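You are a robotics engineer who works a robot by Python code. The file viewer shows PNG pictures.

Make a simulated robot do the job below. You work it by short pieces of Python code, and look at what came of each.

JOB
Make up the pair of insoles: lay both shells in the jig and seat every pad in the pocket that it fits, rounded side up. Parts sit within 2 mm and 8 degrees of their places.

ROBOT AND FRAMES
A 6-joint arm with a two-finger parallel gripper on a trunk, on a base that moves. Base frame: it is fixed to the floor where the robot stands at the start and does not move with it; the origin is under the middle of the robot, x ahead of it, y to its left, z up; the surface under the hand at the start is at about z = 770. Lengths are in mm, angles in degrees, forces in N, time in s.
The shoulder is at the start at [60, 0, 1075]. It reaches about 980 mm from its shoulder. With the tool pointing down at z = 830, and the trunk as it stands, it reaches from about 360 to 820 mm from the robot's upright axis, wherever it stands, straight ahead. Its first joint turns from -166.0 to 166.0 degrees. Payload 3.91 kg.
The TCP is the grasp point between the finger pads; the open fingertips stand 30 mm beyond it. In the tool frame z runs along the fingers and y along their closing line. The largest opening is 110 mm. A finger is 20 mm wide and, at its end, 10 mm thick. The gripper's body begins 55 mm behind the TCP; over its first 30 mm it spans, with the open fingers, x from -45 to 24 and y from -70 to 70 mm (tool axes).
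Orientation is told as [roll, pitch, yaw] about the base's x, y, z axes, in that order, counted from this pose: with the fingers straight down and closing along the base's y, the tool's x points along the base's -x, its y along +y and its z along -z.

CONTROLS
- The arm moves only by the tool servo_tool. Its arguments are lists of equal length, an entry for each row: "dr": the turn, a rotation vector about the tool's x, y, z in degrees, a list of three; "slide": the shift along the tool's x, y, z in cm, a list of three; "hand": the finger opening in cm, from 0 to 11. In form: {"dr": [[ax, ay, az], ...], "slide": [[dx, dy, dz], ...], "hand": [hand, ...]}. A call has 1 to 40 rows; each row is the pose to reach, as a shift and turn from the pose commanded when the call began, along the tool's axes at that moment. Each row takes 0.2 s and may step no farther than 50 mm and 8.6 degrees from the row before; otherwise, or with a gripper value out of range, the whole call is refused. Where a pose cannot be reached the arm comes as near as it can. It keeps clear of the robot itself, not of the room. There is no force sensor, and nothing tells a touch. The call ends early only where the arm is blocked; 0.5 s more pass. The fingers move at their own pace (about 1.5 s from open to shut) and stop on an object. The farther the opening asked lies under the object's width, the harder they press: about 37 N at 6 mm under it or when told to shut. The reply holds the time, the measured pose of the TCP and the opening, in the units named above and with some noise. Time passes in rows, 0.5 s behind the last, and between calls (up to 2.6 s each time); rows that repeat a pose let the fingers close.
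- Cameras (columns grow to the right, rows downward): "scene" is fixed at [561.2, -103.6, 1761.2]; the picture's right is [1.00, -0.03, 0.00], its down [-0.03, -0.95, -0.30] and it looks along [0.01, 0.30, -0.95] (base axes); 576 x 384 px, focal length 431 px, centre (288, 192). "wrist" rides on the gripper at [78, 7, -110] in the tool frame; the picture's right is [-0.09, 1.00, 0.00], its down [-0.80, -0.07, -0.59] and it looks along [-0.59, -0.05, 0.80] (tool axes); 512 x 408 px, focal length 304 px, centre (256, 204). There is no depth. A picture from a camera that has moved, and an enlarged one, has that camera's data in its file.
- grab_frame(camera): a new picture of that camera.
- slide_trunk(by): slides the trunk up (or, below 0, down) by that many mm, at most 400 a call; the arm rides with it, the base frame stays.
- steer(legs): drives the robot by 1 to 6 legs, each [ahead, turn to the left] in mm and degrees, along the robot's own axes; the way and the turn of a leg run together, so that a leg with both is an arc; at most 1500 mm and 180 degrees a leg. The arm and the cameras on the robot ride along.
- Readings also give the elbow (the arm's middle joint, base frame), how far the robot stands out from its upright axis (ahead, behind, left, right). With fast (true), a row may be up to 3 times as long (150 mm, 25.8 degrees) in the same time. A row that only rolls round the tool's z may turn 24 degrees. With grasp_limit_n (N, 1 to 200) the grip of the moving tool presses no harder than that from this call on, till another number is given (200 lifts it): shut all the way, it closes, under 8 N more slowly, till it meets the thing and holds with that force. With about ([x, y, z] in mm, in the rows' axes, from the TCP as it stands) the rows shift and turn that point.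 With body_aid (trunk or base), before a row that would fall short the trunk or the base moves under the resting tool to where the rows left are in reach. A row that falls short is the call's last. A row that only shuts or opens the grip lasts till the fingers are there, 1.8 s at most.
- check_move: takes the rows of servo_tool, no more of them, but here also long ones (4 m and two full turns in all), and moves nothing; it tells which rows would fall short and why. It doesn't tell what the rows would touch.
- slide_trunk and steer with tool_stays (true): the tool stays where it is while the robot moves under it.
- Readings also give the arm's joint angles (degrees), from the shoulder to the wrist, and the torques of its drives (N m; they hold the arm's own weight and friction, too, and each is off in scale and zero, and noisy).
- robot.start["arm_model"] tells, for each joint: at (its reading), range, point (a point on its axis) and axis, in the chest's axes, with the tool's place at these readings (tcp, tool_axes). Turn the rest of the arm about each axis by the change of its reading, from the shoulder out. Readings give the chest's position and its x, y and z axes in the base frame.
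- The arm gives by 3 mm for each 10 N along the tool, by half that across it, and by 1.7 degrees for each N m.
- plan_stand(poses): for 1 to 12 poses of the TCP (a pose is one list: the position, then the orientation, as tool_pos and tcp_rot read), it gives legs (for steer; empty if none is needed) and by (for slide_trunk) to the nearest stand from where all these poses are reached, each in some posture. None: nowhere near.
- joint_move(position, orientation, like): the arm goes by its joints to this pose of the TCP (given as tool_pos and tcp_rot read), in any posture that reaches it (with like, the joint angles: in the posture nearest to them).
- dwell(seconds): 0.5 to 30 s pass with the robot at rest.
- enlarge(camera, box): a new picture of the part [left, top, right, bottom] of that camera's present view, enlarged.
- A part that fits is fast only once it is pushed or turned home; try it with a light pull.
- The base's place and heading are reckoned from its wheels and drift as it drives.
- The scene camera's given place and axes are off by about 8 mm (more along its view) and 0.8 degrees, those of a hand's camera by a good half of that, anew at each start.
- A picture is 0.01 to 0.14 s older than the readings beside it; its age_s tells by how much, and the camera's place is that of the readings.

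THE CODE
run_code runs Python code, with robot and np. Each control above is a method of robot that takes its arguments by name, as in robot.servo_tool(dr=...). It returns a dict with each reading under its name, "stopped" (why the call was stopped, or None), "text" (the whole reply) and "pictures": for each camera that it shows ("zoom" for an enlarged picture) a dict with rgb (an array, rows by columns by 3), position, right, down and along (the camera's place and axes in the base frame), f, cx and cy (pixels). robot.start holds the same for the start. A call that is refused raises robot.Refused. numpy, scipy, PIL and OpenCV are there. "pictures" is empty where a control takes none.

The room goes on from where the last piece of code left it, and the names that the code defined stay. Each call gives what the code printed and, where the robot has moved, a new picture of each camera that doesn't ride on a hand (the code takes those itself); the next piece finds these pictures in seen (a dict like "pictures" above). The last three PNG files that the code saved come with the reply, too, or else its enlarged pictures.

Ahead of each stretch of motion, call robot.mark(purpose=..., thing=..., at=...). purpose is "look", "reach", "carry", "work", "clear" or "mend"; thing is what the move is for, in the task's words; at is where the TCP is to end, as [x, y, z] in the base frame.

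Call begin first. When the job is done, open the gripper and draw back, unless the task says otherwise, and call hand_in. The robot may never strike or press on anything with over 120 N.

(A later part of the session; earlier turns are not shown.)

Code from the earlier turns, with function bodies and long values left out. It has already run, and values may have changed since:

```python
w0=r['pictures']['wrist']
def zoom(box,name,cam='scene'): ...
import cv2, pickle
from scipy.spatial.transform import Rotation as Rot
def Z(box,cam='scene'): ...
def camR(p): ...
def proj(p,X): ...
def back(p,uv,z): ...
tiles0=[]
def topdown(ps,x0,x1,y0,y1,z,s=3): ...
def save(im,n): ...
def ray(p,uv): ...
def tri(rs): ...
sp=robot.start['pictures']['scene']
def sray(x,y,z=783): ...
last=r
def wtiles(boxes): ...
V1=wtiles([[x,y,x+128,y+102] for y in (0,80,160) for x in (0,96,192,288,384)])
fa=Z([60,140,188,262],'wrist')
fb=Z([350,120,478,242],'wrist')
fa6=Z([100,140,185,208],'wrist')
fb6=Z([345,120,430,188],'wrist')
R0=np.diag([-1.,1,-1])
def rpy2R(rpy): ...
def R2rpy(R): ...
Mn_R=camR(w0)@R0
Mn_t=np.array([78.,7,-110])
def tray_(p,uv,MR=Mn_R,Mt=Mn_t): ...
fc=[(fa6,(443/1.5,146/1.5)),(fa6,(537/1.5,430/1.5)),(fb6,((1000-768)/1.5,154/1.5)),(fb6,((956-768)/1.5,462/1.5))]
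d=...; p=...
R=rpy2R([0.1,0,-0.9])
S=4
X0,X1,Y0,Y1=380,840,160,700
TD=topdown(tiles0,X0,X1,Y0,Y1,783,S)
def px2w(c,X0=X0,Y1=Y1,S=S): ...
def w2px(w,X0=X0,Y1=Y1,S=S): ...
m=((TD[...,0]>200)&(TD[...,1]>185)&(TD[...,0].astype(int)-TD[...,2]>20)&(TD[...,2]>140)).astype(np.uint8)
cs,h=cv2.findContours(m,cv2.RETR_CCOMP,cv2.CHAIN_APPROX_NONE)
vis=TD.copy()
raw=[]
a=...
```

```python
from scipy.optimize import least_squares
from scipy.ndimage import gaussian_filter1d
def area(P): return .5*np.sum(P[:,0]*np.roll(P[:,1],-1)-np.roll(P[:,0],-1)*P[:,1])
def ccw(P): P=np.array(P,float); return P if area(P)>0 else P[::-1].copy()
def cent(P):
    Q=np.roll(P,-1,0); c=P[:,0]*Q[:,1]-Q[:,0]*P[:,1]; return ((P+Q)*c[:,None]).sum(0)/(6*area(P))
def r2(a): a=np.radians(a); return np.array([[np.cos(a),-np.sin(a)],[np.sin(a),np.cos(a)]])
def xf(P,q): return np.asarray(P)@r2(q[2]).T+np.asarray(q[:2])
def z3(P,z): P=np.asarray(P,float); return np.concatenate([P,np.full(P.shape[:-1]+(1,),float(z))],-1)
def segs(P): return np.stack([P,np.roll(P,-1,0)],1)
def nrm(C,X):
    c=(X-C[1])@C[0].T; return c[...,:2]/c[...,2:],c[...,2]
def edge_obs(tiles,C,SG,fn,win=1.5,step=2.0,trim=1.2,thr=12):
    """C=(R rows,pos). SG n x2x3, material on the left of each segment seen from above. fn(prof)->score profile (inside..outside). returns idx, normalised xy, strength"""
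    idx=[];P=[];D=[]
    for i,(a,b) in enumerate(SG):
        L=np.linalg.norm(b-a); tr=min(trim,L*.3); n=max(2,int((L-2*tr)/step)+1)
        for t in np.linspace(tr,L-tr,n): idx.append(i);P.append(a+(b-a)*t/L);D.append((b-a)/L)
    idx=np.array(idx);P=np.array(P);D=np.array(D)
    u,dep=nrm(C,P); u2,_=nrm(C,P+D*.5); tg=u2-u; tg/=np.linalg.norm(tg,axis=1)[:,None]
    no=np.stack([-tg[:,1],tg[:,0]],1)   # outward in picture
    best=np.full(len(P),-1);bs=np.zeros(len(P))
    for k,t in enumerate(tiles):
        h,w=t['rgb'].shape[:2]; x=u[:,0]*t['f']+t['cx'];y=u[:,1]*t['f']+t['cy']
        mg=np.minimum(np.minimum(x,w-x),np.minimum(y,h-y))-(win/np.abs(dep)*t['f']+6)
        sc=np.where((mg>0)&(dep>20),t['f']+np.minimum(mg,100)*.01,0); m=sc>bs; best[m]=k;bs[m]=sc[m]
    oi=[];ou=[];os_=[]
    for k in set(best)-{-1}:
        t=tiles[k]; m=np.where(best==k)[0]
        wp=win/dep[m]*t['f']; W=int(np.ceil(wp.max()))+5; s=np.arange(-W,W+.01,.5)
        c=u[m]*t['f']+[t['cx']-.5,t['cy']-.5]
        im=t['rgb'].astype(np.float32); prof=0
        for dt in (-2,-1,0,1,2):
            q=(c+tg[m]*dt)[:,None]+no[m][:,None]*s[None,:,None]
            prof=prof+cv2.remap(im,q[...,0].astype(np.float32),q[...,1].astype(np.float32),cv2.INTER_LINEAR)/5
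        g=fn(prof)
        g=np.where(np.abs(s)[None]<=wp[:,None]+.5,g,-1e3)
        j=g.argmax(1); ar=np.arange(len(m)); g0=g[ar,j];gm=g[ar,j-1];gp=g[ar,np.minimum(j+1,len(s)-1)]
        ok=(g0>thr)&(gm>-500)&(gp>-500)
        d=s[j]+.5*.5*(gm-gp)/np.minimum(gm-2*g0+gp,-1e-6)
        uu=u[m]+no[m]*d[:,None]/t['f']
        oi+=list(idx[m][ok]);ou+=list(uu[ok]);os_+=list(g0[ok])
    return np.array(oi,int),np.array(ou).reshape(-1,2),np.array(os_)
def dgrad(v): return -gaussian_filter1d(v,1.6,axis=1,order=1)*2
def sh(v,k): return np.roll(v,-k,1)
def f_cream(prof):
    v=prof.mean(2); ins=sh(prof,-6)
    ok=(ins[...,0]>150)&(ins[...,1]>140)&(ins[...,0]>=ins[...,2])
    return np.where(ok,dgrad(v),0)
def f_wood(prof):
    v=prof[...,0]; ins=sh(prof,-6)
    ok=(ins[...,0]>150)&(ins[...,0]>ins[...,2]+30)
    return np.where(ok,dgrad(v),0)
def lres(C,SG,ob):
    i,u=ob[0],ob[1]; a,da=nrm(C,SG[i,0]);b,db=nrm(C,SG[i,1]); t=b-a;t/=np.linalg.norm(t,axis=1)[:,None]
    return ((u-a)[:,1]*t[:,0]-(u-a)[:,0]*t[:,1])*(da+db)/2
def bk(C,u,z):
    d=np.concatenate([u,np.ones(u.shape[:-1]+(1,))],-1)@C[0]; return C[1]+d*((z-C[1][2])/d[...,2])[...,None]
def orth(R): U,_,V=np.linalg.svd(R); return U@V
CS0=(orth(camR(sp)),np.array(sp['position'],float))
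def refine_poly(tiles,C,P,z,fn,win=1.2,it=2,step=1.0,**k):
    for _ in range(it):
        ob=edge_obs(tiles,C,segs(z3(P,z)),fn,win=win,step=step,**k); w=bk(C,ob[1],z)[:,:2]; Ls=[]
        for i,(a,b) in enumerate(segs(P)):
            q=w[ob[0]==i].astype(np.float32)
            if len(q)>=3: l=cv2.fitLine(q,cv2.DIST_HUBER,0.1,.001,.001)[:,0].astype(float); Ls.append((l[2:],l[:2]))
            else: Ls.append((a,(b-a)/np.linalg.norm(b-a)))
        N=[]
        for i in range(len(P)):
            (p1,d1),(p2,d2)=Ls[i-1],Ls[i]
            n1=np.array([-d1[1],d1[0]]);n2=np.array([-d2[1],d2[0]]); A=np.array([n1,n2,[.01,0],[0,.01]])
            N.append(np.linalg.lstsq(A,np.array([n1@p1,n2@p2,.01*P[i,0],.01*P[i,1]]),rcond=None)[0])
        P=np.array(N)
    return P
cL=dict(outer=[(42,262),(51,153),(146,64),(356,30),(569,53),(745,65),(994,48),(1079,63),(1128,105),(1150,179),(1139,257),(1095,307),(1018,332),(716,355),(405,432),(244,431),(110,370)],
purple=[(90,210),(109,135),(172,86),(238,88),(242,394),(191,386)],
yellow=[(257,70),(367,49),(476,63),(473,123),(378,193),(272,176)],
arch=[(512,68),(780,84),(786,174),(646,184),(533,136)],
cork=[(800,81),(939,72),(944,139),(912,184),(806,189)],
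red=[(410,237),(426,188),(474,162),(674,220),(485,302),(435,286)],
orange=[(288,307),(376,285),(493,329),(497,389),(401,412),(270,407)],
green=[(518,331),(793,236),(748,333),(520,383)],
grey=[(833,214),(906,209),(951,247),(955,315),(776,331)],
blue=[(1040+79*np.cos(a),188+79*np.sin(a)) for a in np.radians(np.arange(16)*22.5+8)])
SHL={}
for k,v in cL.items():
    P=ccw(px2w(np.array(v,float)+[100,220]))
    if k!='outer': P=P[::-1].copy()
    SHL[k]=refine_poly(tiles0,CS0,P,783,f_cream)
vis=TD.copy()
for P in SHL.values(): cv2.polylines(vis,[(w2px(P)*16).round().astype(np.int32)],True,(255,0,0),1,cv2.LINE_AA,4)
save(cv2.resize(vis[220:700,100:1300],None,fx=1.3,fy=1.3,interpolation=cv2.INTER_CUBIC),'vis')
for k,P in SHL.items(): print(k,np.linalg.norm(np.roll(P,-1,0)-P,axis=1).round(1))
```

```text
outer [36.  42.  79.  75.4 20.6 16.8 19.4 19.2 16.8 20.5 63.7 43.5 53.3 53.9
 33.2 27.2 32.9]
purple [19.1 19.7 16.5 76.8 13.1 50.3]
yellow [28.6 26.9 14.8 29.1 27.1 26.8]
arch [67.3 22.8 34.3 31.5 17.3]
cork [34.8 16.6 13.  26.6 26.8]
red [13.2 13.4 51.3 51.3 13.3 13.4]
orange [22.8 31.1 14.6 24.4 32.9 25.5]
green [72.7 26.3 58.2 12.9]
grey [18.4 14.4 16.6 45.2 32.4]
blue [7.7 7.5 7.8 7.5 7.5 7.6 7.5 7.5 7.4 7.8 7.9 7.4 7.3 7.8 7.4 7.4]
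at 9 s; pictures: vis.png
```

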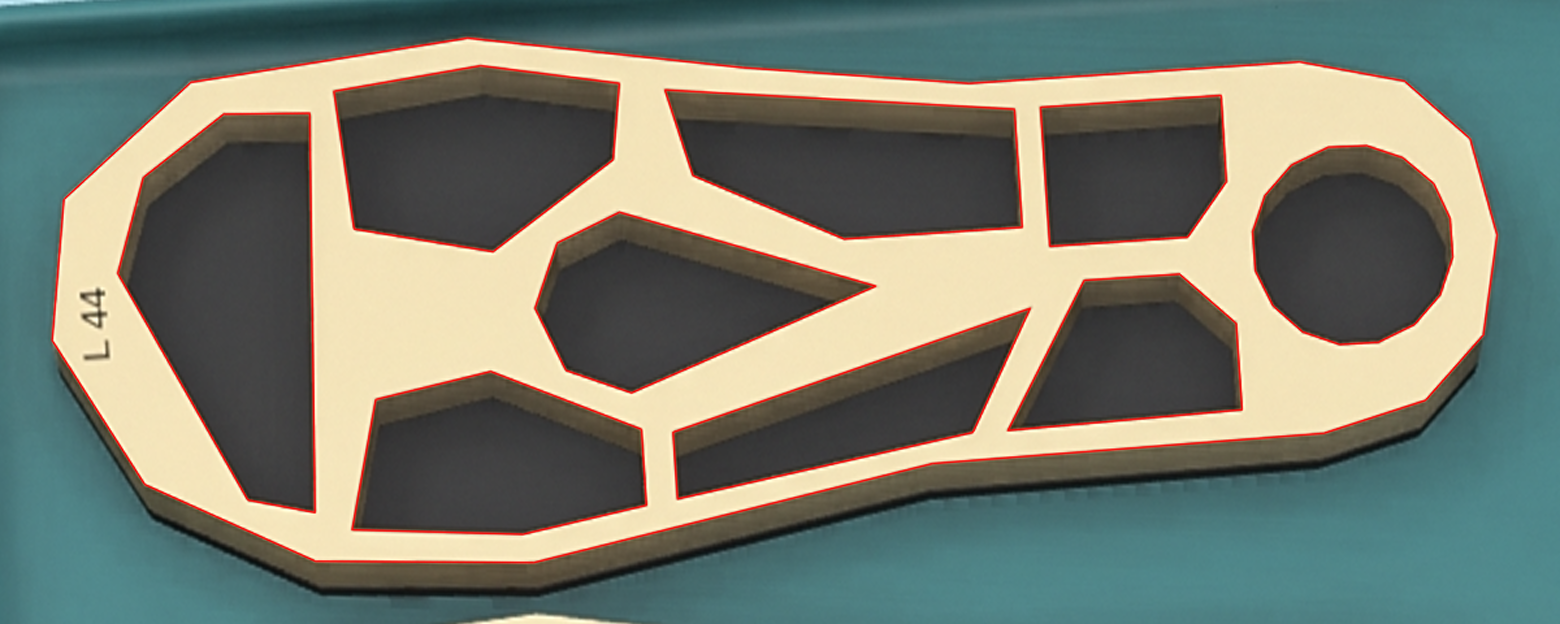

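```python
class St: pass
st=St(); st.P=np.array([537.1,155.3,1032.0]); st.R=rpy2R([0,0,-0.8]); st.hand=110.; st.log=[]
def yawR(y): return rpy2R([0,0,y])
def rows_for(poses,hands):
    dr=[];sl=[]
    for P,R in poses:
        dr.append([float(v) for v in Rot.from_matrix(st.R.T@R).as_rotvec(degrees=True)]); sl.append([float(v) for v in st.R.T@(np.asarray(P)-st.P)/10])
    return dict(dr=dr,slide=sl,hand=[float(h)/10 for h in hands])
def run(poses,hands,**k):
    r=robot.servo_tool(**rows_for(poses,hands),**k)
    st.P=np.array(poses[-1][0],float);st.R=poses[-1][1];st.hand=hands[-1];st.last=r
    st.log.append((st.P.copy(),st.R.copy(),np.array(r['tool_pos']),np.array(r['tcp_rot']),r))
    print('t',r['time'],'cmd',st.P.round(1),R2rpy(st.R).round(1),'err',(r['tool_pos']-st.P).round(1),(Rot.from_matrix(rpy2R(r['tcp_rot'])@st.R.T).as_rotvec(degrees=True)).round(2),'grip',r['grip_width'],'stopped',r['stopped'])
    return r
def bez(pts,n=400):
    pts=[np.array(p,float) for p in pts]; t=np.linspace(0,1,n)[:,None]
    Q=[p[None]+0*t for p in pts]
    while len(Q)>1: Q=[Q[i]*(1-t)+Q[i+1]*t for i in range(len(Q)-1)]
    return Q[0]
def path(P1,R1,up=0,down=0,hand=None,vmax=44,wmax=8.0,rot=(0.,1.),hspan=(0,.7),v0=10,v1=6,acc=14,dyaw=None):
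    """smooth path; rises by 'up' first and ends with a descent of 'down'"""
    P0=st.P;P1=np.array(P1,float);ez=np.array([0,0,1.])
    pts=[P0]+([P0+ez*up]*2 if up else [])+([P1+ez*down]*2 if down else [])+[P1]
    C=bez(pts); ds=np.linalg.norm(np.diff(C,axis=0),axis=1); s=np.r_[0,np.cumsum(ds)]; L=max(s[-1],1e-6)
    rv=Rot.from_matrix(R1@st.R.T).as_rotvec(degrees=True)
    if dyaw is not None:
        res=Rot.from_matrix(R1@(Rot.from_euler('z',dyaw,degrees=True).as_matrix()@st.R).T).as_rotvec(degrees=True)
    fr=np.clip((s/L-rot[0])/(rot[1]-rot[0]),0,1); ang=np.linalg.norm(rv) if dyaw is None else abs(dyaw)
    v=np.minimum(vmax,np.minimum(np.sqrt(v0**2+2*acc*s),np.sqrt(v1**2+2*acc*(L-s))))
    dt=np.maximum(ds/((v[1:]+v[:-1])/2),np.diff(fr)*ang/wmax); T=np.r_[0,np.cumsum(dt)]
    n=max(1,int(np.ceil(T[-1]))); ts=np.arange(1,n+1)/n*T[-1]
    poses=[];hs=[]
    for k,t in enumerate(ts):
        f=np.interp(t,T,fr); p=np.array([np.interp(t,T,C[:,i]) for i in range(3)])
        if dyaw is None: R=Rot.from_rotvec(rv*f,degrees=True).as_matrix()@st.R
        else: R=Rot.from_rotvec(res*f,degrees=True).as_matrix()@Rot.from_euler('z',dyaw*f,degrees=True).as_matrix()@st.R
        poses.append((p,R))
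        hs.append(st.hand if hand is None or (k+1)/n<hspan[0] else hand)
    poses[-1]=(P1,R1)
    return poses,hs
def look(name=None,boxes=None):
    boxes=boxes or [[x,y,x+128,y+102] for y in (0,80,160) for x in (0,96,192,288,384)]
    T=wtiles(boxes); full=robot.grab_frame(camera='wrist')['pictures']['wrist']
    v=dict(tiles=T,full=full,Pc=st.P.copy(),Rc=st.R.copy(),P=np.array(st.last['tool_pos']),rpy=np.array(st.last['tcp_rot']),grip=st.last['grip_width'])
    Rr=orth(camR(full).T@orth(Mn_R)); v['R2']=Rr; v['P2']=full['position']-Rr@Mn_t
    print('cam-read err',(v['P2']-st.P).round(1),Rot.from_matrix(Rr@st.R.T).as_rotvec(degrees=True).round(2))
    if name: save(mosaic(T),name)
    return v
def mosaic(T,box=(0,0,512,262),s=2.5):
    xs=box[0]+(np.arange(int((box[2]-box[0])*s))+.5)/s; ys=box[1]+(np.arange(int((box[3]-box[1])*s))+.5)/s
    U,V=np.meshgrid((xs-256)/303.85,(ys-204)/303.85); out=np.zeros(U.shape+(3,),np.uint8);best=np.zeros(U.shape)
    for p in T:
        h,w=p['rgb'].shape[:2];x=(U*p['f']+p['cx']).astype(np.float32);y=(V*p['f']+p['cy']).astype(np.float32)
        sc=np.minimum(np.minimum(x,w-x),np.minimum(y,h-y)); m=sc>best
        if m.any():
            out[m]=cv2.remap(p['rgb'],x-.5,y-.5,cv2.INTER_LINEAR,borderMode=cv2.BORDER_REPLICATE)[m];best[m]=sc[m]
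    return out
robot.mark(purpose='reach',thing='right shell',at=[612,478,808])
po,hs=path([608,478,905],yawR(3),down=50,hand=90)
print(len(po)); r=run(po,hs); print(r['text'])
v2=look('v2')
```

```text
11
t 12.2 cmd [608. 478. 905.] [0. 0. 3.] err [-0.1 -0.5 -1. ] [-0.21  0.19 -0.2 ] grip 89.9 stopped None
time: 12.2
tool_pos: [607.9, 477.5, 904.0]
tcp_rot: [-0.2, 0.2, 2.8]
grip_width: 89.9
joint angles: [-29.2, 39.5, 0.0, 98.7, -0.1, 42.0, 25.6]
joint torques: [-0.03, -23.63, 0.43, -6.26, 0.11, -0.02, -0.07]
elbow: [369.6, 350.2, 1361.2]
joints allow a turn about the tool's z of: [140.0, -190.0]
trunk travel left (down, up): [-500.0, 110.0]
robot x, y, heading: [57.9, 213.0, -0.8]
stands out: [606.0, 260.0, 333.0, 263.0]
chest position: [57.1, 213.7, 1074.9]
chest axes: [[0.9999, -0.0147, -0.0001], [0.0147, 0.9999, 0.0], [0.0001, 0.0, 1.0]]
cam-read err [ 0.  -0.  -0.9] [-0.19  0.23 -0.18]
at 12 s; pictures: scene, v2.png
```

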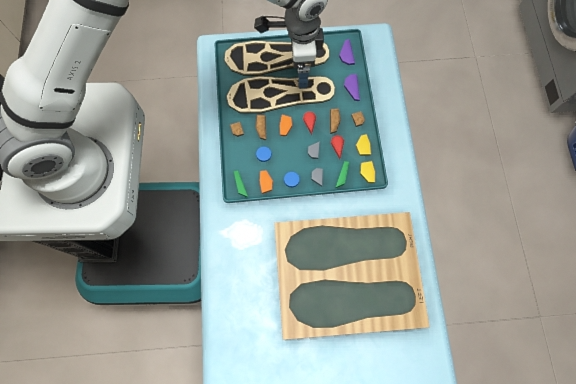

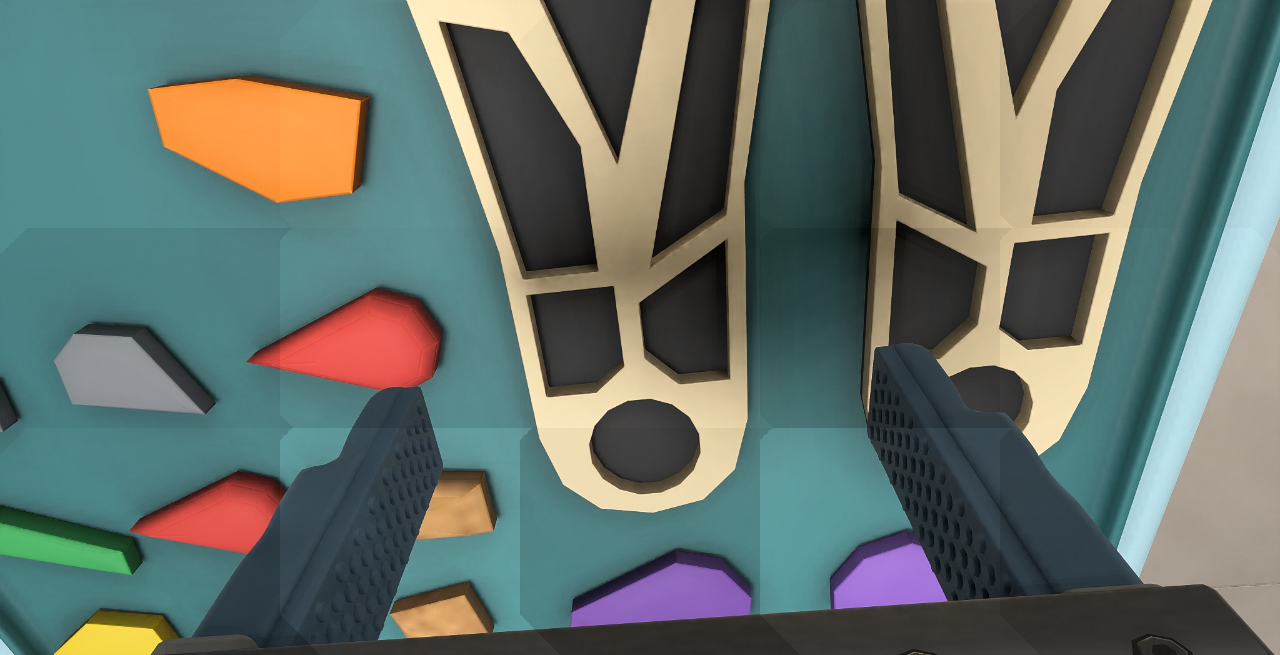

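```python
o=cent(SHL['outer']); rp=SHL['red']; tip=rp[np.argmax(rp[:,0])]; bk_=rp[np.argmin(rp[:,0])]
th=np.degrees(np.arctan2(*(tip-bk_)[::-1])); print(o,th)
SH={'L':{k:(P-o)@r2(-th).T for k,P in SHL.items()}}
def mirror(P): return (P*[1,-1])[::-1].copy()
SH['R']={k:mirror(P) for k,P in SH['L'].items()}
def inset(P,c):
    P=ccw(P); d=np.roll(P,-1,0)-P; d/=np.linalg.norm(d,axis=1)[:,None]; n=np.stack([-d[:,1],d[:,0]],1); c=np.broadcast_to(c,len(P))
    return np.array([np.linalg.solve([n[i-1],n[i]],[n[i-1]@P[i]+c[i-1],n[i]@P[i]+c[i]]) for i in range(len(P))])
def pocket(side,k): P=ccw(SH[side][k]); c=cent(P); return P-c,c
def dens(P,step=1.):
    return np.concatenate([a+(b-a)*np.linspace(0,1,max(2,int(np.linalg.norm(b-a)/step)),endpoint=False)[:,None] for a,b in segs(P)])
from scipy.spatial import cKDTree
padpx=[('purple',795,235),('purple',805,460),('cork',150,705),('arch',285,690),('orange',420,690),('red',553,670),('arch',695,665),('cork',822,662),('blue',296,858),('grey',566,852),('red',699,815),('yellow',840,828),('green',168,1025),('orange',305,1018),('blue',442,1008),('grey',580,995),('green',720,990),('yellow',848,980)]
def chan(k,v):
    v=v.astype(np.float32)
    if k=='blue': return v[...,2]
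    if k=='green': return 1.6*v[...,1]-v[...,2]
    return v[...,0]
PADS=[]
for k,u,v in padpx:
    c=np.array([380+u/2.2,700-v/2.2]); q=w2px(c).astype(int); ch=chan(k,TD); ins=np.median(ch[q[1]-8:q[1]+8,q[0]-8:q[0]+8]); out=chan(k,np.array([80,140,138]))
    m=(ch>(ins*.45+out*.55)).astype(np.uint8); n,lab=cv2.connectedComponents(m); mm=(lab==lab[q[1],q[0]]).astype(np.uint8)
    ct=max(cv2.findContours(mm,cv2.RETR_EXTERNAL,cv2.CHAIN_APPROX_NONE)[0],key=len)[:,0]; W=px2w(ct); cc=cent(ccw(W)); res={}
    for side in 'LR':
        D=dens(inset(pocket(side,k)[0],1.),.3); D=D-cent(D); tr=cKDTree(D)
        sc=[(np.sqrt(np.mean(tr.query((W[::3]-cc)@r2(a))[0]**2)),a) for a in np.arange(-180,180,1.)]; res[side]=min(sc)
    side=min(res,key=lambda s:res[s][0]); PADS.append(dict(k=k,side=side,q=np.r_[cc,res[side][1]]))
    print(len(PADS)-1,k,cc.round(1),side,{s:np.round(x,2).tolist() for s,x in res.items()},round(abs(area(W))),round(abs(area(SH['L'][k]))))
```

```text
[546.99434633 590.47301394] 3.7061819587593026
0 purple [740.8 592.5] R {'L': [3.57, 170.0], 'R': [0.17, 4.0]} 1877 2049
1 purple [747.5 492.3] L {'L': [0.19, 4.0], 'R': [3.55, -162.0]} 1878 2049
2 cork [448.7 378.6] L {'L': [0.31, -74.0], 'R': [1.49, 104.0]} 805 890
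3 arch [509.5 384.8] R {'L': [2.31, 106.0], 'R': [0.51, 84.0]} 1269 1497
4 orange [570.1 386.3] L {'L': [0.52, -96.0], 'R': [1.73, -107.0]} 1297 1372
5 red [632.2 397.7] L {'L': [0.34, -86.0], 'R': [0.34, -86.0]} 1078 1268
6 arch [694.8 397.3] L {'L': [0.6, 94.0], 'R': [2.28, 71.0]} 1272 1497
7 cork [755.2 398.5] R {'L': [1.51, 108.0], 'R': [0.33, -74.0]} 809 890
8 blue [514.7 309.5] R {'L': [0.32, 151.0], 'R': [0.32, 129.0]} 1065 1148
9 grey [638.7 314.6] R {'L': [1.82, 84.0], 'R': [0.26, -96.0]} 857 952
10 red [698.6 329.3] L {'L': [0.36, -86.0], 'R': [0.36, -86.0]} 1077 1268
11 yellow [762.4 323.9] R {'L': [1.96, 82.0], 'R': [0.46, 94.0]} 1405 1488
12 green [456.1 233.6] L {'L': [0.23, -86.0], 'R': [2.16, 124.0]} 920 1059
13 orange [518.2 236.8] R {'L': [1.69, 105.0], 'R': [0.5, 94.0]} 1293 1372
14 blue [581.  241.2] R {'L': [0.32, 151.0], 'R': [0.31, 106.0]} 1065 1148
15 grey [644.1 247.9] L {'L': [0.27, 84.0], 'R': [1.83, -96.0]} 857 952
16 green [705.8 249.4] R {'L': [2.2, 53.0], 'R': [0.27, -96.0]} 931 1059
17 yellow [767.  255.2] L {'L': [0.46, -86.0], 'R': [1.96, -75.0]} 1404 1488
at 12 s; pictures: none, as the robot has not moved
```

```python
def pose2(a,b,A,B):
    t=np.degrees(np.arctan2(*(B-A)[::-1])-np.arctan2(*(b-a)[::-1])); return np.r_[(A+B)/2-r2(t)@((a+b)/2),t]
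def ends(side): P=SH[side]['outer']; return P[np.argmin(P[:,0])],P[np.argmax(P[:,0])]
jw=lambda u,v:np.array([500+u/2.5,180-v/2.5])
M=dict(sc=np.zeros(6),mt=np.zeros(6),s=np.array([1.]),zs=np.array([783.]),zt=np.array([773.5]),zj=np.array([783.]),cj=np.array([2.]),c=np.array([.8]),
 shL=np.r_[o,th],shR=pose2(*ends('R'),px2w(np.array([170,909.])),px2w(np.array([1280,845.]))),
 jR=pose2(*ends('R'),jw(147.5,274),jw(850,245)),jL=pose2(*ends('L'),jw(162.5,593),jw(865,554)))
KINDS=['purple','yellow','arch','cork','red','orange','green','grey','blue']
for k in KINDS: M['h'+k]=np.array([8.5])
for i,p in enumerate(PADS): M['p%d'%i]=p['q'].copy()
# blue pads: 16-gon phase is found by the fit
def dC(C,d): # camera pose with small change: rotation about own centre (deg, world axes), shift
    return (C[0]@Rot.from_rotvec(d[3:],degrees=True).as_matrix().T,C[1]+d[:3])
MnR=orth(Mn_R)
def mount(M): return dC((MnR,Mn_t),M['mt'])
def toolpose(M,v):
    d=M.get(v['name'],np.zeros(6)); return v['Pm']+d[:3],Rot.from_rotvec(d[3:],degrees=True).as_matrix()@v['Rm']
def cam(M,v):
    if v['kind']=='scene': return dC(CS0,M['sc'])
    P,R=toolpose(M,v); mR,mt=mount(M); return (mR@R.T,P+R@mt)
def shell_segs(side,s=1.):
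    return np.concatenate([segs(P*s) for P in SH[side].values()])
SS={s:shell_segs(s) for s in 'LR'}
def padpoly(M,i): p=PADS[i]; return inset(pocket(p['side'],p['k'])[0]*M['s'][0],M['c'][0])
def geom(M,g):
    if g[0]=='shell': return z3(xf(SS[g[1]]*M['s'][0],M[g[2]]),M[g[3]][0])
    if g[0]=='jig': return z3(segs(xf(inset(SH[g[1]]['outer']*M['s'][0],-M['cj'][0])[::-1],M['j'+g[1]])),M['zj'][0])
    if g[0]=='ptop': return z3(segs(xf(padpoly(M,g[1]),M['p%d'%g[1]])),M['zt'][0]+M['h'+PADS[g[1]]['k']][0])
    if g[0]=='pbot': return z3(segs(xf(padpoly(M,g[1]),M['p%d'%g[1]])),M['zt'][0])
def facing(C,SG):
    d=SG[:,1]-SG[:,0]; n=np.stack([d[:,1],-d[:,0]],1); n/=np.linalg.norm(n,axis=1)[:,None]; w=C[1]-SG.mean(1); return (n*w[:,:2]).sum(1)/w[:,2]
def f_pad(k):
    def f(prof):
        v=chan(k,prof); return np.where(sh(v,-5)>(105 if k not in('blue','green') else 150),dgrad(v),0)
    return f
def f_bot(k):
    def f(prof):
        v=prof[...,1]+prof[...,2]-2*prof[...,0] if k not in('blue','green') else (2*prof[...,1]-1.3*prof[...,2] if k=='blue' else 2*prof[...,2]-.6*prof[...,1])
        return -dgrad(v)
    return f
def observe(M,v,g,win):
    C=cam(M,v); SG=geom(M,g)
    if g[0]=='shell': ob=edge_obs(v['tiles'],C,SG,f_cream,win,step=4)
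    elif g[0]=='jig': ob=edge_obs(v['tiles'],C,SG,f_wood,win,step=5)
    elif g[0]=='ptop': ob=edge_obs(v['tiles'],C,SG,f_pad(PADS[g[1]]['k']),win,step=3,thr=7)
    else: ob=edge_obs(v['tiles'],C,SG,f_bot(PADS[g[1]]['k']),win,step=3,thr=6)
    if len(ob[0])==0: return ob
    m=np.ones(len(ob[0]),bool); fc=facing(C,SG)[ob[0]]
    if g[0]=='pbot': m=fc>.3
    if g[0]=='ptop' and PADS[g[1]]['k'] in('red',): m=np.abs(fc)<.25
    if v['kind']!='scene': m&=~fingermask(M,v,ob[1])
    return tuple(a[m] for a in ob)
def fingermask(M,v,u):
    mR,mt=mount(M); out=u[:,1]>(236-204)/303.85-u[:,0]*.055+.012
    for s in(-1,1):
        g=v['grip']/2; pts=np.array([[x,s*y,z] for x in(-12,12) for y,z in((g-1.5,31.5),(g+12,31.5),(g-1.5,-40),(g+32,-40),(g+21,0))])
        hull=cv2.convexHull(nrm((mR,mt),pts)[0].astype(np.float32)*1000)
        out|=np.array([cv2.pointPolygonTest(hull,(float(a*1000),float(b*1000)),False)>=0 for a,b in u])
    return out
def mkview(v,name):
    v['kind']='wrist';v['name']=name; v['Pm']=(v['P']+v['P2'])/2; v['Rm']=orth(rpy2R(v['rpy'])+v['R2']); M[name]=np.zeros(6); return v
Rr=orth(camR(fa).T@MnR); v1=mkview(dict(tiles=V1,P=np.array([536.6,154.4,1031.0]),rpy=np.array([.1,0,-.9]),P2=fa['position']-Rr@Mn_t,R2=Rr,grip=110),'v1')
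v2=mkview(v2,'v2'); vs=dict(kind='scene',name='scene',tiles=tiles0)
PRI={'sc':np.r_[6,6,10,.8,.8,.8],'mt':np.r_[4,4,4,.45,.45,.45]}
VPRI=np.r_[.5,.5,.5,.06,.06,.06]
def solve(M,OB,keys,extra=None,sig=.15,verbose=True):
    sizes=[len(M[k]) for k in keys]; x0=np.concatenate([M[k] for k in keys]); ix=dict(zip(keys,np.split(np.arange(len(x0)),np.cumsum(sizes)[:-1])))
    OB=[b for b in OB if len(b[2][0])>2]
    def un(x): N=dict(M); N.update({k:x[i] for k,i in ix.items()}); return N
    def dep(v,g):
        d=['sc'] if v['kind']=='scene' else ['mt',v['name']]
        d+=['s']+{'shell':lambda:[g[2],g[3]],'jig':lambda:['cj','zj','j'+g[1]],'ptop':lambda:['c','zt','p%d'%g[1],'h'+PADS[g[1]]['k']],'pbot':lambda:['c','zt','p%d'%g[1]]}[g[0]]()
        return [k for k in d if k in ix]
    def pri(N):
        r=[N[k]/PRI[k] for k in PRI if k in ix]+[N[k]/VPRI for k in keys if k[0]=='v']+[(N[k]-M[k])/30 for k in keys]
        if extra: r.append(extra(N))
        return np.concatenate(r)
    x=x0.copy()
    for it in range(5):
        N=un(x); H=np.zeros((len(x),len(x)));gv=np.zeros(len(x)); allr=[]
        for v,g,ob in OB:
            r=lres(cam(N,v),geom(N,g),ob); allr.append(r); cols=np.concatenate([ix[k] for k in dep(v,g)]+[np.zeros(0,int)]); J=np.zeros((len(r),len(cols)))
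            for j,cn in enumerate(cols):
                xx=x.copy();xx[cn]+=1e-4;N2=un(xx);J[:,j]=(lres(cam(N2,v),geom(N2,g),ob)-r)/1e-4
            w=1/(1+(r/(2*sig))**2)/(sig*(3 if g[0]!='pbot' else 5))**2
            H[np.ix_(cols,cols)]+=J.T@(J*w[:,None]);gv[cols]+=J.T@(w*r)
        r=pri(N);J=np.stack([(pri(un(x+np.eye(len(x))[j]*1e-4))-r)/1e-4 for j in range(len(x))],1);H+=J.T@J;gv+=J.T@r
        x=x-np.linalg.solve(H,gv)
    M.update(un(x)); sd=np.sqrt(np.diag(np.linalg.inv(H)))
    if verbose:
        for nm in dict.fromkeys((v['name'],g[0]) for v,g,_ in OB):
            a=np.concatenate([r for r,(v,g,_) in zip(allr,OB) if (v['name'],g[0])==nm]); print(nm,len(a),'med',np.median(a).round(2),'mad',(1.48*np.median(np.abs(a))).round(2),end='; ')
        print()
    return {k:sd[i] for k,i in ix.items()}
GS=[('shell','L','shL','zs'),('shell','R','shR','zs'),('jig','L'),('jig','R')]+[(t,i) for i in range(18) for t in('ptop','pbot')]
import time;t0=time.time()
for win in(2.,1.):
    OBs=[(vs,g,observe(M,vs,g,win)) for g in GS]
    sd=solve(M,OBs,['shL','shR','jL','jR','cj','c','zt']+['p%d'%i for i in range(18)]+['h'+k for k in KINDS],extra=lambda N:(N['zt']-773.5)/.01,sig=.2)
print(time.time()-t0);print({k:M[k].round(2) for k in M})
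def overlay(M,v,gs,box=(0,0,512,262),s=2.5):
    im=mosaic(v['tiles'],box,s);C=cam(M,v)
    for g in gs:
        SG=geom(M,g) if isinstance(g,tuple) else g
        if isinstance(g,tuple) and g[0]=='pbot': SG=SG[facing(C,SG)>0]
        u,d=nrm(C,SG);q=((u*303.85+[256,204]-box[:2])*s-.5)*16
        for (a,b),dd in zip(q,d):
            if dd.min()>20 and np.abs(np.r_[a,b]).max()<2e5: cv2.line(im,tuple(int(x) for x in a),tuple(int(x) for x in b),(255,0,255),1,cv2.LINE_AA,4)
    return im
save(overlay(M,v1,GS),'o1');save(overlay(M,v2,GS),'o2')
```

```text
('scene', 'shell') 1004 med -0.0 mad 0.03; ('scene', 'jig') 270 med 0.03 mad 0.11; ('scene', 'ptop') 777 med 0.01 mad 0.11; ('scene', 'pbot') 134 med -0.03 mad 0.09; 
('scene', 'shell') 1004 med 0.0 mad 0.03; ('scene', 'jig') 270 med 0.03 mad 0.1; ('scene', 'ptop') 778 med 0.0 mad 0.09; ('scene', 'pbot') 133 med -0.03 mad 0.09; 
1.2699244022369385
{'sc': array([0., 0., 0., 0., 0., 0.]), 'mt': array([0., 0., 0., 0., 0., 0.]), 's': array([1.]), 'zs': array([783.]), 'zt': array([773.5]), 'zj': array([783.]), 'cj': array([1.34]), 'c': array([0.56]), 'shL': array([546.99, 590.47,   3.71]), 'shR': array([554.41, 478.87,   3.76]), 'jR': array([692.58,  74.43,   2.77]), 'jL': array([698.51, -48.7 ,   2.73]), 'hpurple': array([7.82]), 'hyellow': array([8.02]), 'harch': array([7.45]), 'hcork': array([7.87]), 'hred': array([6.39]), 'horange': array([17.25]), 'hgreen': array([9.92]), 'hgrey': array([7.93]), 'hblue': array([8.11]), 'p0': array([741.24, 593.8 ,   4.03]), 'p1': array([747.92, 493.18,   3.73]), 'p2': array([448.51, 379.41, -74.29]), 'p3': array([509.41, 385.47,  83.6 ]), 'p4': array([570.02, 382.43, -96.14]), 'p5': array([632.57, 398.28, -86.21]), 'p6': array([694.99, 397.53,  94.19]), 'p7': array([755.58, 399.31, -74.01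]), 'p8': array([514.67, 310.  , 128.48]), 'p9': array([638.94, 315.36, -95.96]), 'p10': array([697.71, 325.65, -86.46]), 'p11': array([762.81, 324.58,  93.88]), 'p12': array([456.33, 233.2 , -86.28]), 'p13': array([518.49, 234.02,  93.81]), 'p14': array([581.05, 241.56, 105.95]), 'p15': array([644.34, 248.26,  83.85]), 'p16': array([705.74, 249.26, -96.1 ]), 'p17': array([767.4 , 255.77, -86.18]), 'v1': array([0., 0., 0., 0., 0., 0.]), 'v2': array([0., 0., 0., 0., 0., 0.])}
at 12 s; pictures: o1.png, o2.png
```

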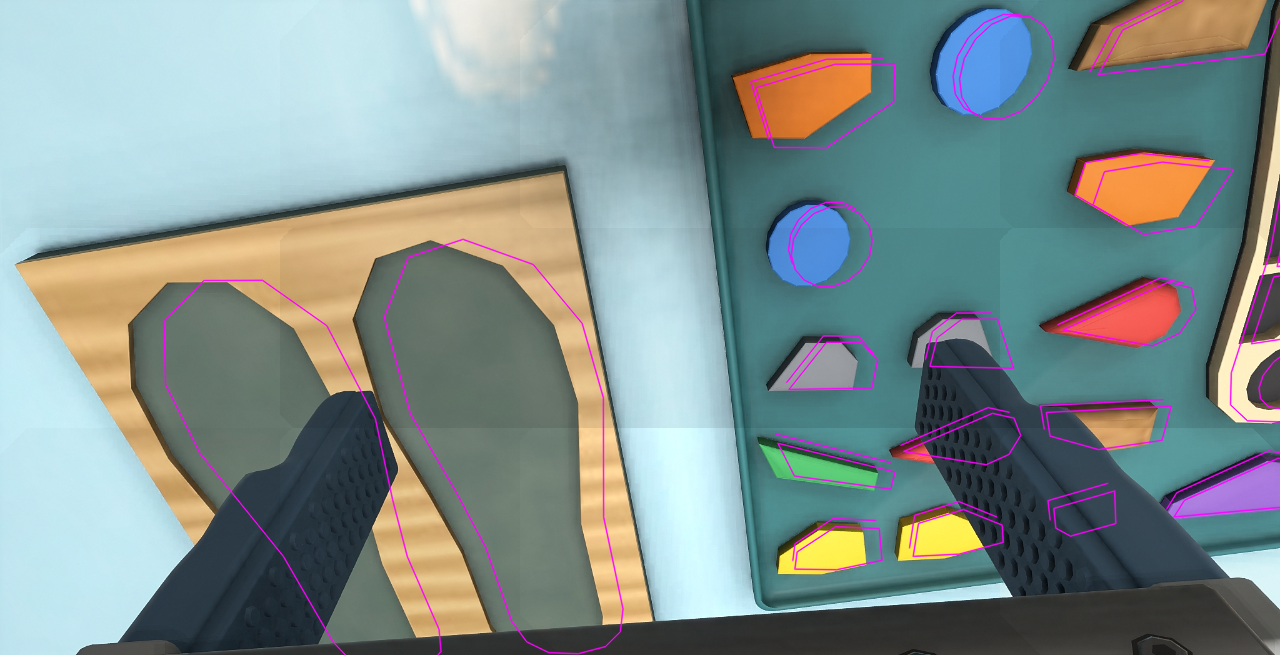

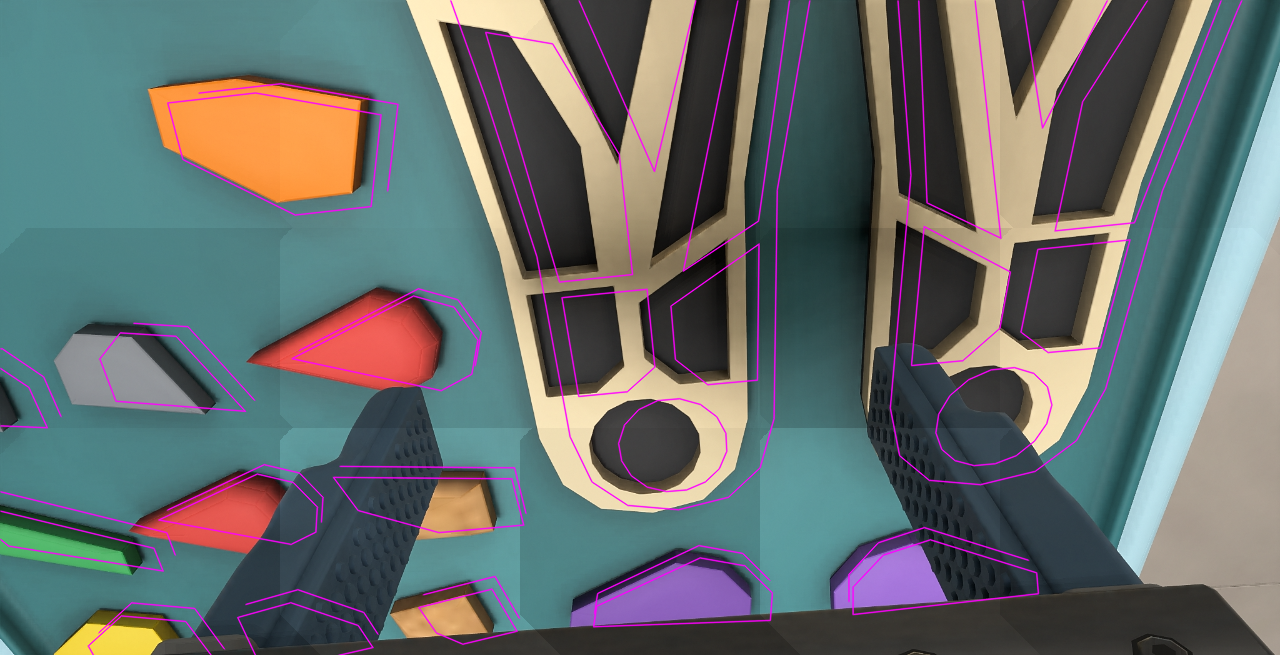

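```python
M['horange']=np.array([8.]);M['hgreen']=np.array([8.])
for i in (4,13,10,12,16): M['p%d'%i]=PADS[i]['q']+[0,.7,0]
def vert(v,px):
    best=None
    for g in GS:
        if g[0]=='pbot':continue
        V=geom(M,g)[:,0];u=(nrm(cam(M,v),V)[0]*303.85+[256,204])*2.5;d=np.linalg.norm(u-px,axis=1);j=d.argmin()
        if best is None or d[j]<best[0]: best=(d[j],g,j)
    return best
cor=[(v2,(440,21),(486,32)),(v2,(619,162),(655,171)),(v2,(653,512),(678,509)),(v2,(1016,116),(1043,127)),(v2,(207,413),(245,411)),(v2,(1109,233),(1130,240)),
(v1,(431,240),(463,239)),(v1,(167,283),(204,281)),(v1,(777,389),(797,389)),(v1,(1243,421),(1262,421)),(v1,(779,573),(796,569)),(v1,(353,319),(385,319))]
cor=[(v,a,vert(v,b)) for v,a,b in cor];print([round(c[2][0],1) for c in cor])
def fingres(N,sig=.35):
    mR,mt=mount(N);r=[]
    for (p,uv),X in zip(fc,[(9.7,-55,30),(-9.7,-55,30),(9.7,55,30),(-9.7,55,30)]):
        u,d=nrm((mR,mt),np.array(X,float)); r+=list((u-[(uv[0]-p['cx'])/p['f'],(uv[1]-p['cy'])/p['f']])*d/sig)
    return np.array(r)
def ex1(N):
    r=[]
    for v,a,(_,g,j) in cor: r+=list(((nrm(cam(N,v),geom(N,g)[j,0])[0]*303.85+[256,204])*2.5-a)/2)
    return np.r_[r,fingres(N),(N['zs']-N['zt']-9.5)/.3]
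allk=['sc','mt','v1','v2','s','zs','zt','zj','shL','shR','jL','jR','cj','c']+['p%d'%i for i in range(18)]
OBs=[(vs,g,observe(M,vs,g,1.)) for g in GS]
sd=solve(M,OBs,allk,extra=ex1,sig=.12)
def show(ks): print({k:(M[k].round(2).tolist(),sd[k].round(2).tolist() if k in sd else None) for k in ks})
show(allk[:14]);print(ex1(M).round(1))
for win in(2,1):
    OBw=[(v,g,observe(M,v,g,win)) for g in GS for v in(v1,v2)]
    OBs=[(vs,g,observe(M,vs,g,1.)) for g in GS]
    sd=solve(M,OBs+OBw,allk+['h'+k for k in KINDS],extra=lambda N:np.r_[fingres(N),[(N['h'+k][0]-8)/1 for k in KINDS]],sig=.12)
show(allk[:14]+['h'+k for k in KINDS])
save(overlay(M,v1,GS),'o1');save(overlay(M,v2,GS),'o2')
```

```text
[np.float64(0.5), np.float64(0.7), np.float64(1.0), np.float64(1.1), np.float64(0.5), np.float64(0.1), np.float64(0.4), np.float64(0.4), np.float64(8.0), np.float64(14.4), np.float64(1.1), np.float64(2.0)]
('scene', 'shell') 1004 med -0.0 mad 0.04; ('scene', 'jig') 270 med 0.0 mad 0.05; ('scene', 'ptop') 781 med -0.0 mad 0.11; ('scene', 'pbot') 145 med -0.05 mad 0.1; 
{'sc': ([-4.93, -11.83, 4.92, -0.02, -0.08, -0.14], [1.9, 1.95, 2.2, 0.04, 0.06, 0.13]), 'mt': ([-2.28, -1.77, 2.14, -0.05, 0.14, 0.31], [0.66, 0.6, 0.55, 0.18, 0.25, 0.15]), 'v1': ([0.18, 0.05, -0.41, -0.01, -0.0, 0.0], [0.48, 0.49, 0.48, 0.06, 0.06, 0.06]), 'v2': ([-0.13, 0.11, 0.39, 0.01, 0.01, -0.01], [0.48, 0.49, 0.48, 0.06, 0.06, 0.06]), 's': ([1.0], [0.0]), 'zs': ([786.59], [1.21]), 'zt': ([777.1], [1.19]), 'zj': ([790.71], [1.48]), 'shL': ([545.19, 578.97, 3.62], [0.81, 0.81, 0.14]), 'shR': ([552.34, 467.27, 3.67], [0.76, 0.68, 0.14]), 'jL': ([694.81, -61.44, 2.59], [1.55, 1.62, 0.14]), 'jR': ([689.2, 61.36, 2.65], [1.33, 1.29, 0.14]), 'cj': ([1.09], [0.05]), 'c': ([0.54], [0.02])}
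[-0.3 -0.7 -0.4  0.8  0.1  0.1  0.7  0.5 -0.3 -0.2  0.6 -0.1  0.9 -0.2
  0.6 -0.2 -2.2  0.3 -1.  -0.4  1.4 -0.2  0.6  0.3 -0.2 -0.3  0.3  0.4
 -0.2 -0.3 -0.1  0.2 -0. ]
('scene', 'shell') 1004 med -0.0 mad 0.03; ('scene', 'jig') 268 med -0.0 mad 0.04; ('scene', 'ptop') 779 med -0.02 mad 0.11; ('scene', 'pbot') 145 med -0.12 mad 0.18; ('v2', 'shell') 395 med -0.06 mad 0.09; ('v1', 'shell') 14 med -0.01 mad 0.14; ('v1', 'jig') 148 med -0.0 mad 0.05; ('v2', 'ptop') 199 med 0.03 mad 0.07; ('v2', 'pbot') 109 med 0.33 mad 0.5; ('v1', 'ptop') 271 med 0.03 mad 0.08; ('v1', 'pbot') 122 med 0.04 mad 0.19; 
('scene', 'shell') 1012 med -0.0 mad 0.03; ('scene', 'jig') 270 med -0.0 mad 0.04; ('scene', 'ptop') 783 med -0.03 mad 0.12; ('scene', 'pbot') 145 med -0.13 mad 0.19; ('v2', 'shell') 401 med -0.06 mad 0.09; ('v1', 'shell') 80 med -0.02 mad 0.04; ('v1', 'jig') 150 med -0.0 mad 0.05; ('v2', 'ptop') 197 med 0.01 mad 0.07; ('v2', 'pbot') 120 med 0.09 mad 0.26; ('v1', 'ptop') 384 med 0.03 mad 0.07; ('v1', 'pbot') 135 med 0.04 mad 0.13; 
{'sc': ([-4.02, -14.85, 5.88, 0.02, -0.08, -0.08], [1.1, 1.07, 1.56, 0.03, 0.04, 0.1]), 'mt': ([-2.51, -1.91, 1.98, -0.05, 0.25, 0.22], [0.3, 0.28, 0.45, 0.05, 0.06, 0.11]), 'v1': ([0.11, 0.38, 0.2, -0.03, 0.01, 0.07], [0.46, 0.47, 0.39, 0.05, 0.05, 0.04]), 'v2': ([-0.08, -0.28, -0.22, 0.03, -0.01, -0.07], [0.46, 0.48, 0.39, 0.05, 0.05, 0.04]), 's': ([1.0], [0.0]), 'zs': ([785.33], [0.82]), 'zt': ([775.95], [0.84]), 'zj': ([788.38], [0.84]), 'shL': ([545.26, 578.64, 3.68], [0.66, 0.66, 0.11]), 'shR': ([552.54, 466.58, 3.73], [0.54, 0.5, 0.11]), 'jL': ([696.07, -63.38, 2.64], [0.93, 0.9, 0.11]), 'jR': ([690.31, 59.86, 2.7], [0.77, 0.69, 0.11]), 'cj': ([1.13], [0.03]), 'c': ([0.52], [0.01]), 'hpurple': ([8.15], [0.15]), 'hyellow': ([8.1], [0.14]), 'harch':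 ([8.09], [0.19]), 'hcork': ([7.96], [0.2]), 'hred': ([7.24], [0.42]), 'horange': ([8.15], [0.16]), 'hgreen': ([8.15], [0.14]), 'hgrey': ([8.08], [0.13]), 'hblue': ([7.93], [0.27])}
at 12 s; pictures: o1.png, o2.png
```

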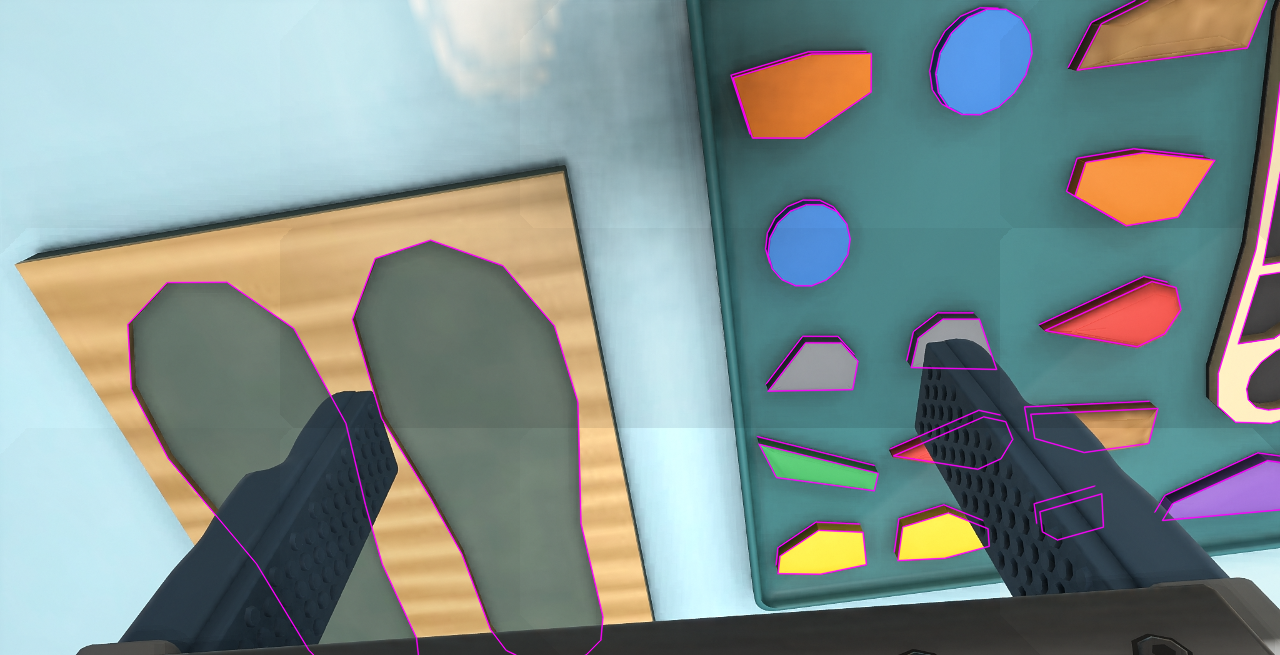

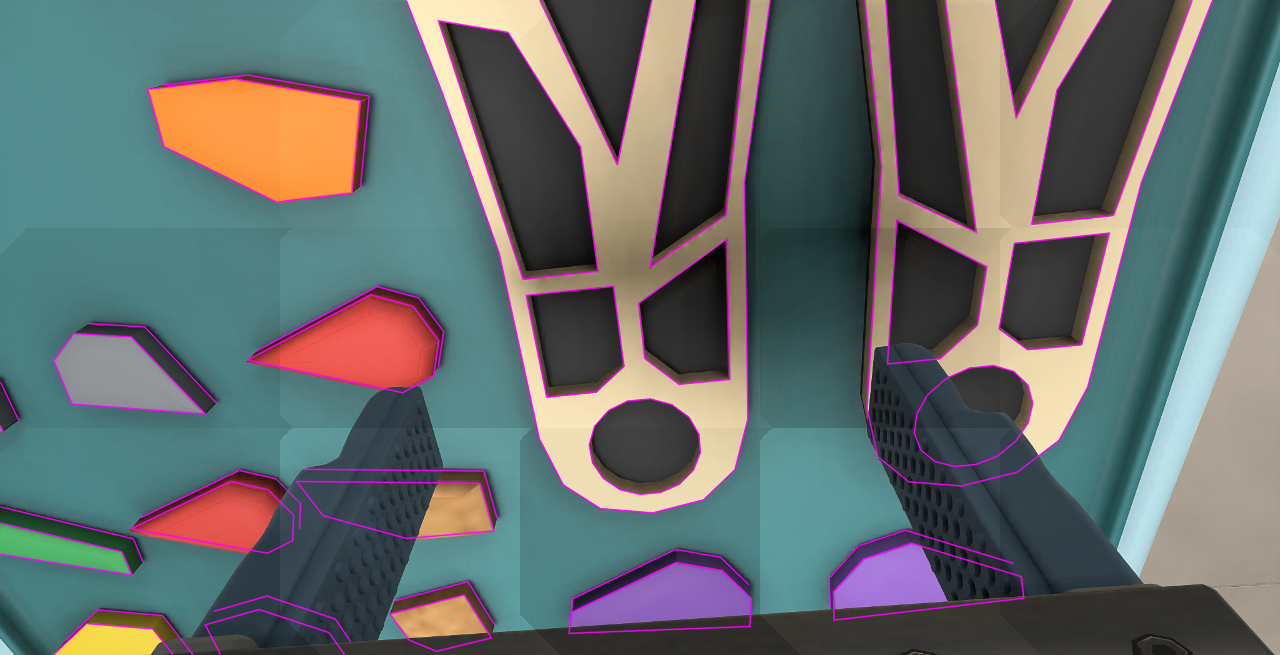

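```python
def wallprof(v,SG,zs_,ids=None,minf=.35):
    C=cam(M,v);fc_=facing(C,SG);out=[]
    for i in np.where(fc_>minf)[0]:
        a,b=SG[i]
        if np.linalg.norm(a-b)<15: continue
        X=np.array([[np.r_[(a+(b-a)*t)[:2],z] for z in zs_] for t in np.linspace(.35,.65,7)]);u,_=nrm(C,X)
        if v['kind']!='scene' and fingermask(M,v,u[:,[0,-1]].reshape(-1,2)).any(): continue
        for t in v['tiles']:
            q=u*t['f']+[t['cx']-.5,t['cy']-.5];h,w=t['rgb'].shape[:2]
            if q.min()>2 and q[...,0].max()<w-2 and q[...,1].max()<h-2:
                out.append(cv2.remap(t['rgb'],q[...,0].astype(np.float32),q[...,1].astype(np.float32),cv2.INTER_LINEAR).mean(0));break
    return np.array(out)
import matplotlib; matplotlib.use('Agg'); import matplotlib.pyplot as plt
fig,ax=plt.subplots(4,1,figsize=(12,10));d=np.arange(-2,14,.05)
no=len(SH['L']['outer'])
for a,(v,SG,z0,t) in zip(ax,[(v1,np.concatenate([geom(M,('jig','L')),geom(M,('jig','R'))]),M['zj'][0],'recess'),(v2,np.concatenate([geom(M,GS[0])[no:],geom(M,GS[1])[no:]]),M['zs'][0],'pocket v2'),(vs,np.concatenate([geom(M,GS[0])[no:],geom(M,GS[1])[no:]]),M['zs'][0],'pocket scene'),(vs,np.concatenate([geom(M,GS[0])[:no],geom(M,GS[1])[:no]]),M['zs'][0],'outer')]):
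    pr=wallprof(v,SG,z0-d); a.imshow(pr.astype(np.uint8),aspect='auto',extent=[d[0],d[-1],0,len(pr)],interpolation='nearest');a.set_title(t);a.set_xticks(range(-2,14))
plt.tight_layout();plt.savefig('prof.png');plt.close()
a=Z([95,105,185,165],'wrist');b=Z([55,20,155,90],'wrist');c=Z([10,115,95,175],'wrist');save(np.hstack([a['rgb'],b['rgb'],c['rgb']]),'pz')
```

```text
Traceback (most recent call last):
  File "code18", line 14, in <module>
    import matplotlib; matplotlib.use('Agg'); import matplotlib.pyplot as plt
    ^^^^^^^^^^^^^^^^^
ModuleNotFoundError: No module named 'matplotlib'
at 12 s; pictures: none, as the robot has not moved
```

```python
d=np.arange(-2,14,.05);no=len(SH['L']['outer']);ims=[]
for (v,SG,z0,t) in [(v1,np.concatenate([geom(M,('jig','L')),geom(M,('jig','R'))]),M['zj'][0],'recess'),(v2,np.concatenate([geom(M,GS[0])[no:],geom(M,GS[1])[no:]]),M['zs'][0],'pocket v2'),(vs,np.concatenate([geom(M,GS[0])[no:],geom(M,GS[1])[no:]]),M['zs'][0],'pocket scene'),(vs,np.concatenate([geom(M,GS[0])[:no],geom(M,GS[1])[:no]]),M['zs'][0],'outer')]:
    pr=wallprof(v,SG,z0-d); im=cv2.resize(pr.astype(np.uint8),(1280,140),interpolation=cv2.INTER_NEAREST); bar=np.full((24,1280,3),255,np.uint8)
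    for k in range(-1,14): x=int((k+2)*80);cv2.line(bar,(x,0),(x,10),(0,0,0));cv2.putText(bar,str(k),(x+2,20),0,.5,(0,0,0))
    ims+=[im,bar]
save(np.vstack(ims),'prof')
a=Z([95,105,185,165],'wrist');b=Z([55,20,155,90],'wrist');c=Z([10,115,95,175],'wrist');save(np.hstack([a['rgb'],b['rgb'],c['rgb']]),'pz')
```

```text
at 12 s; pictures: prof.png, pz.png
```

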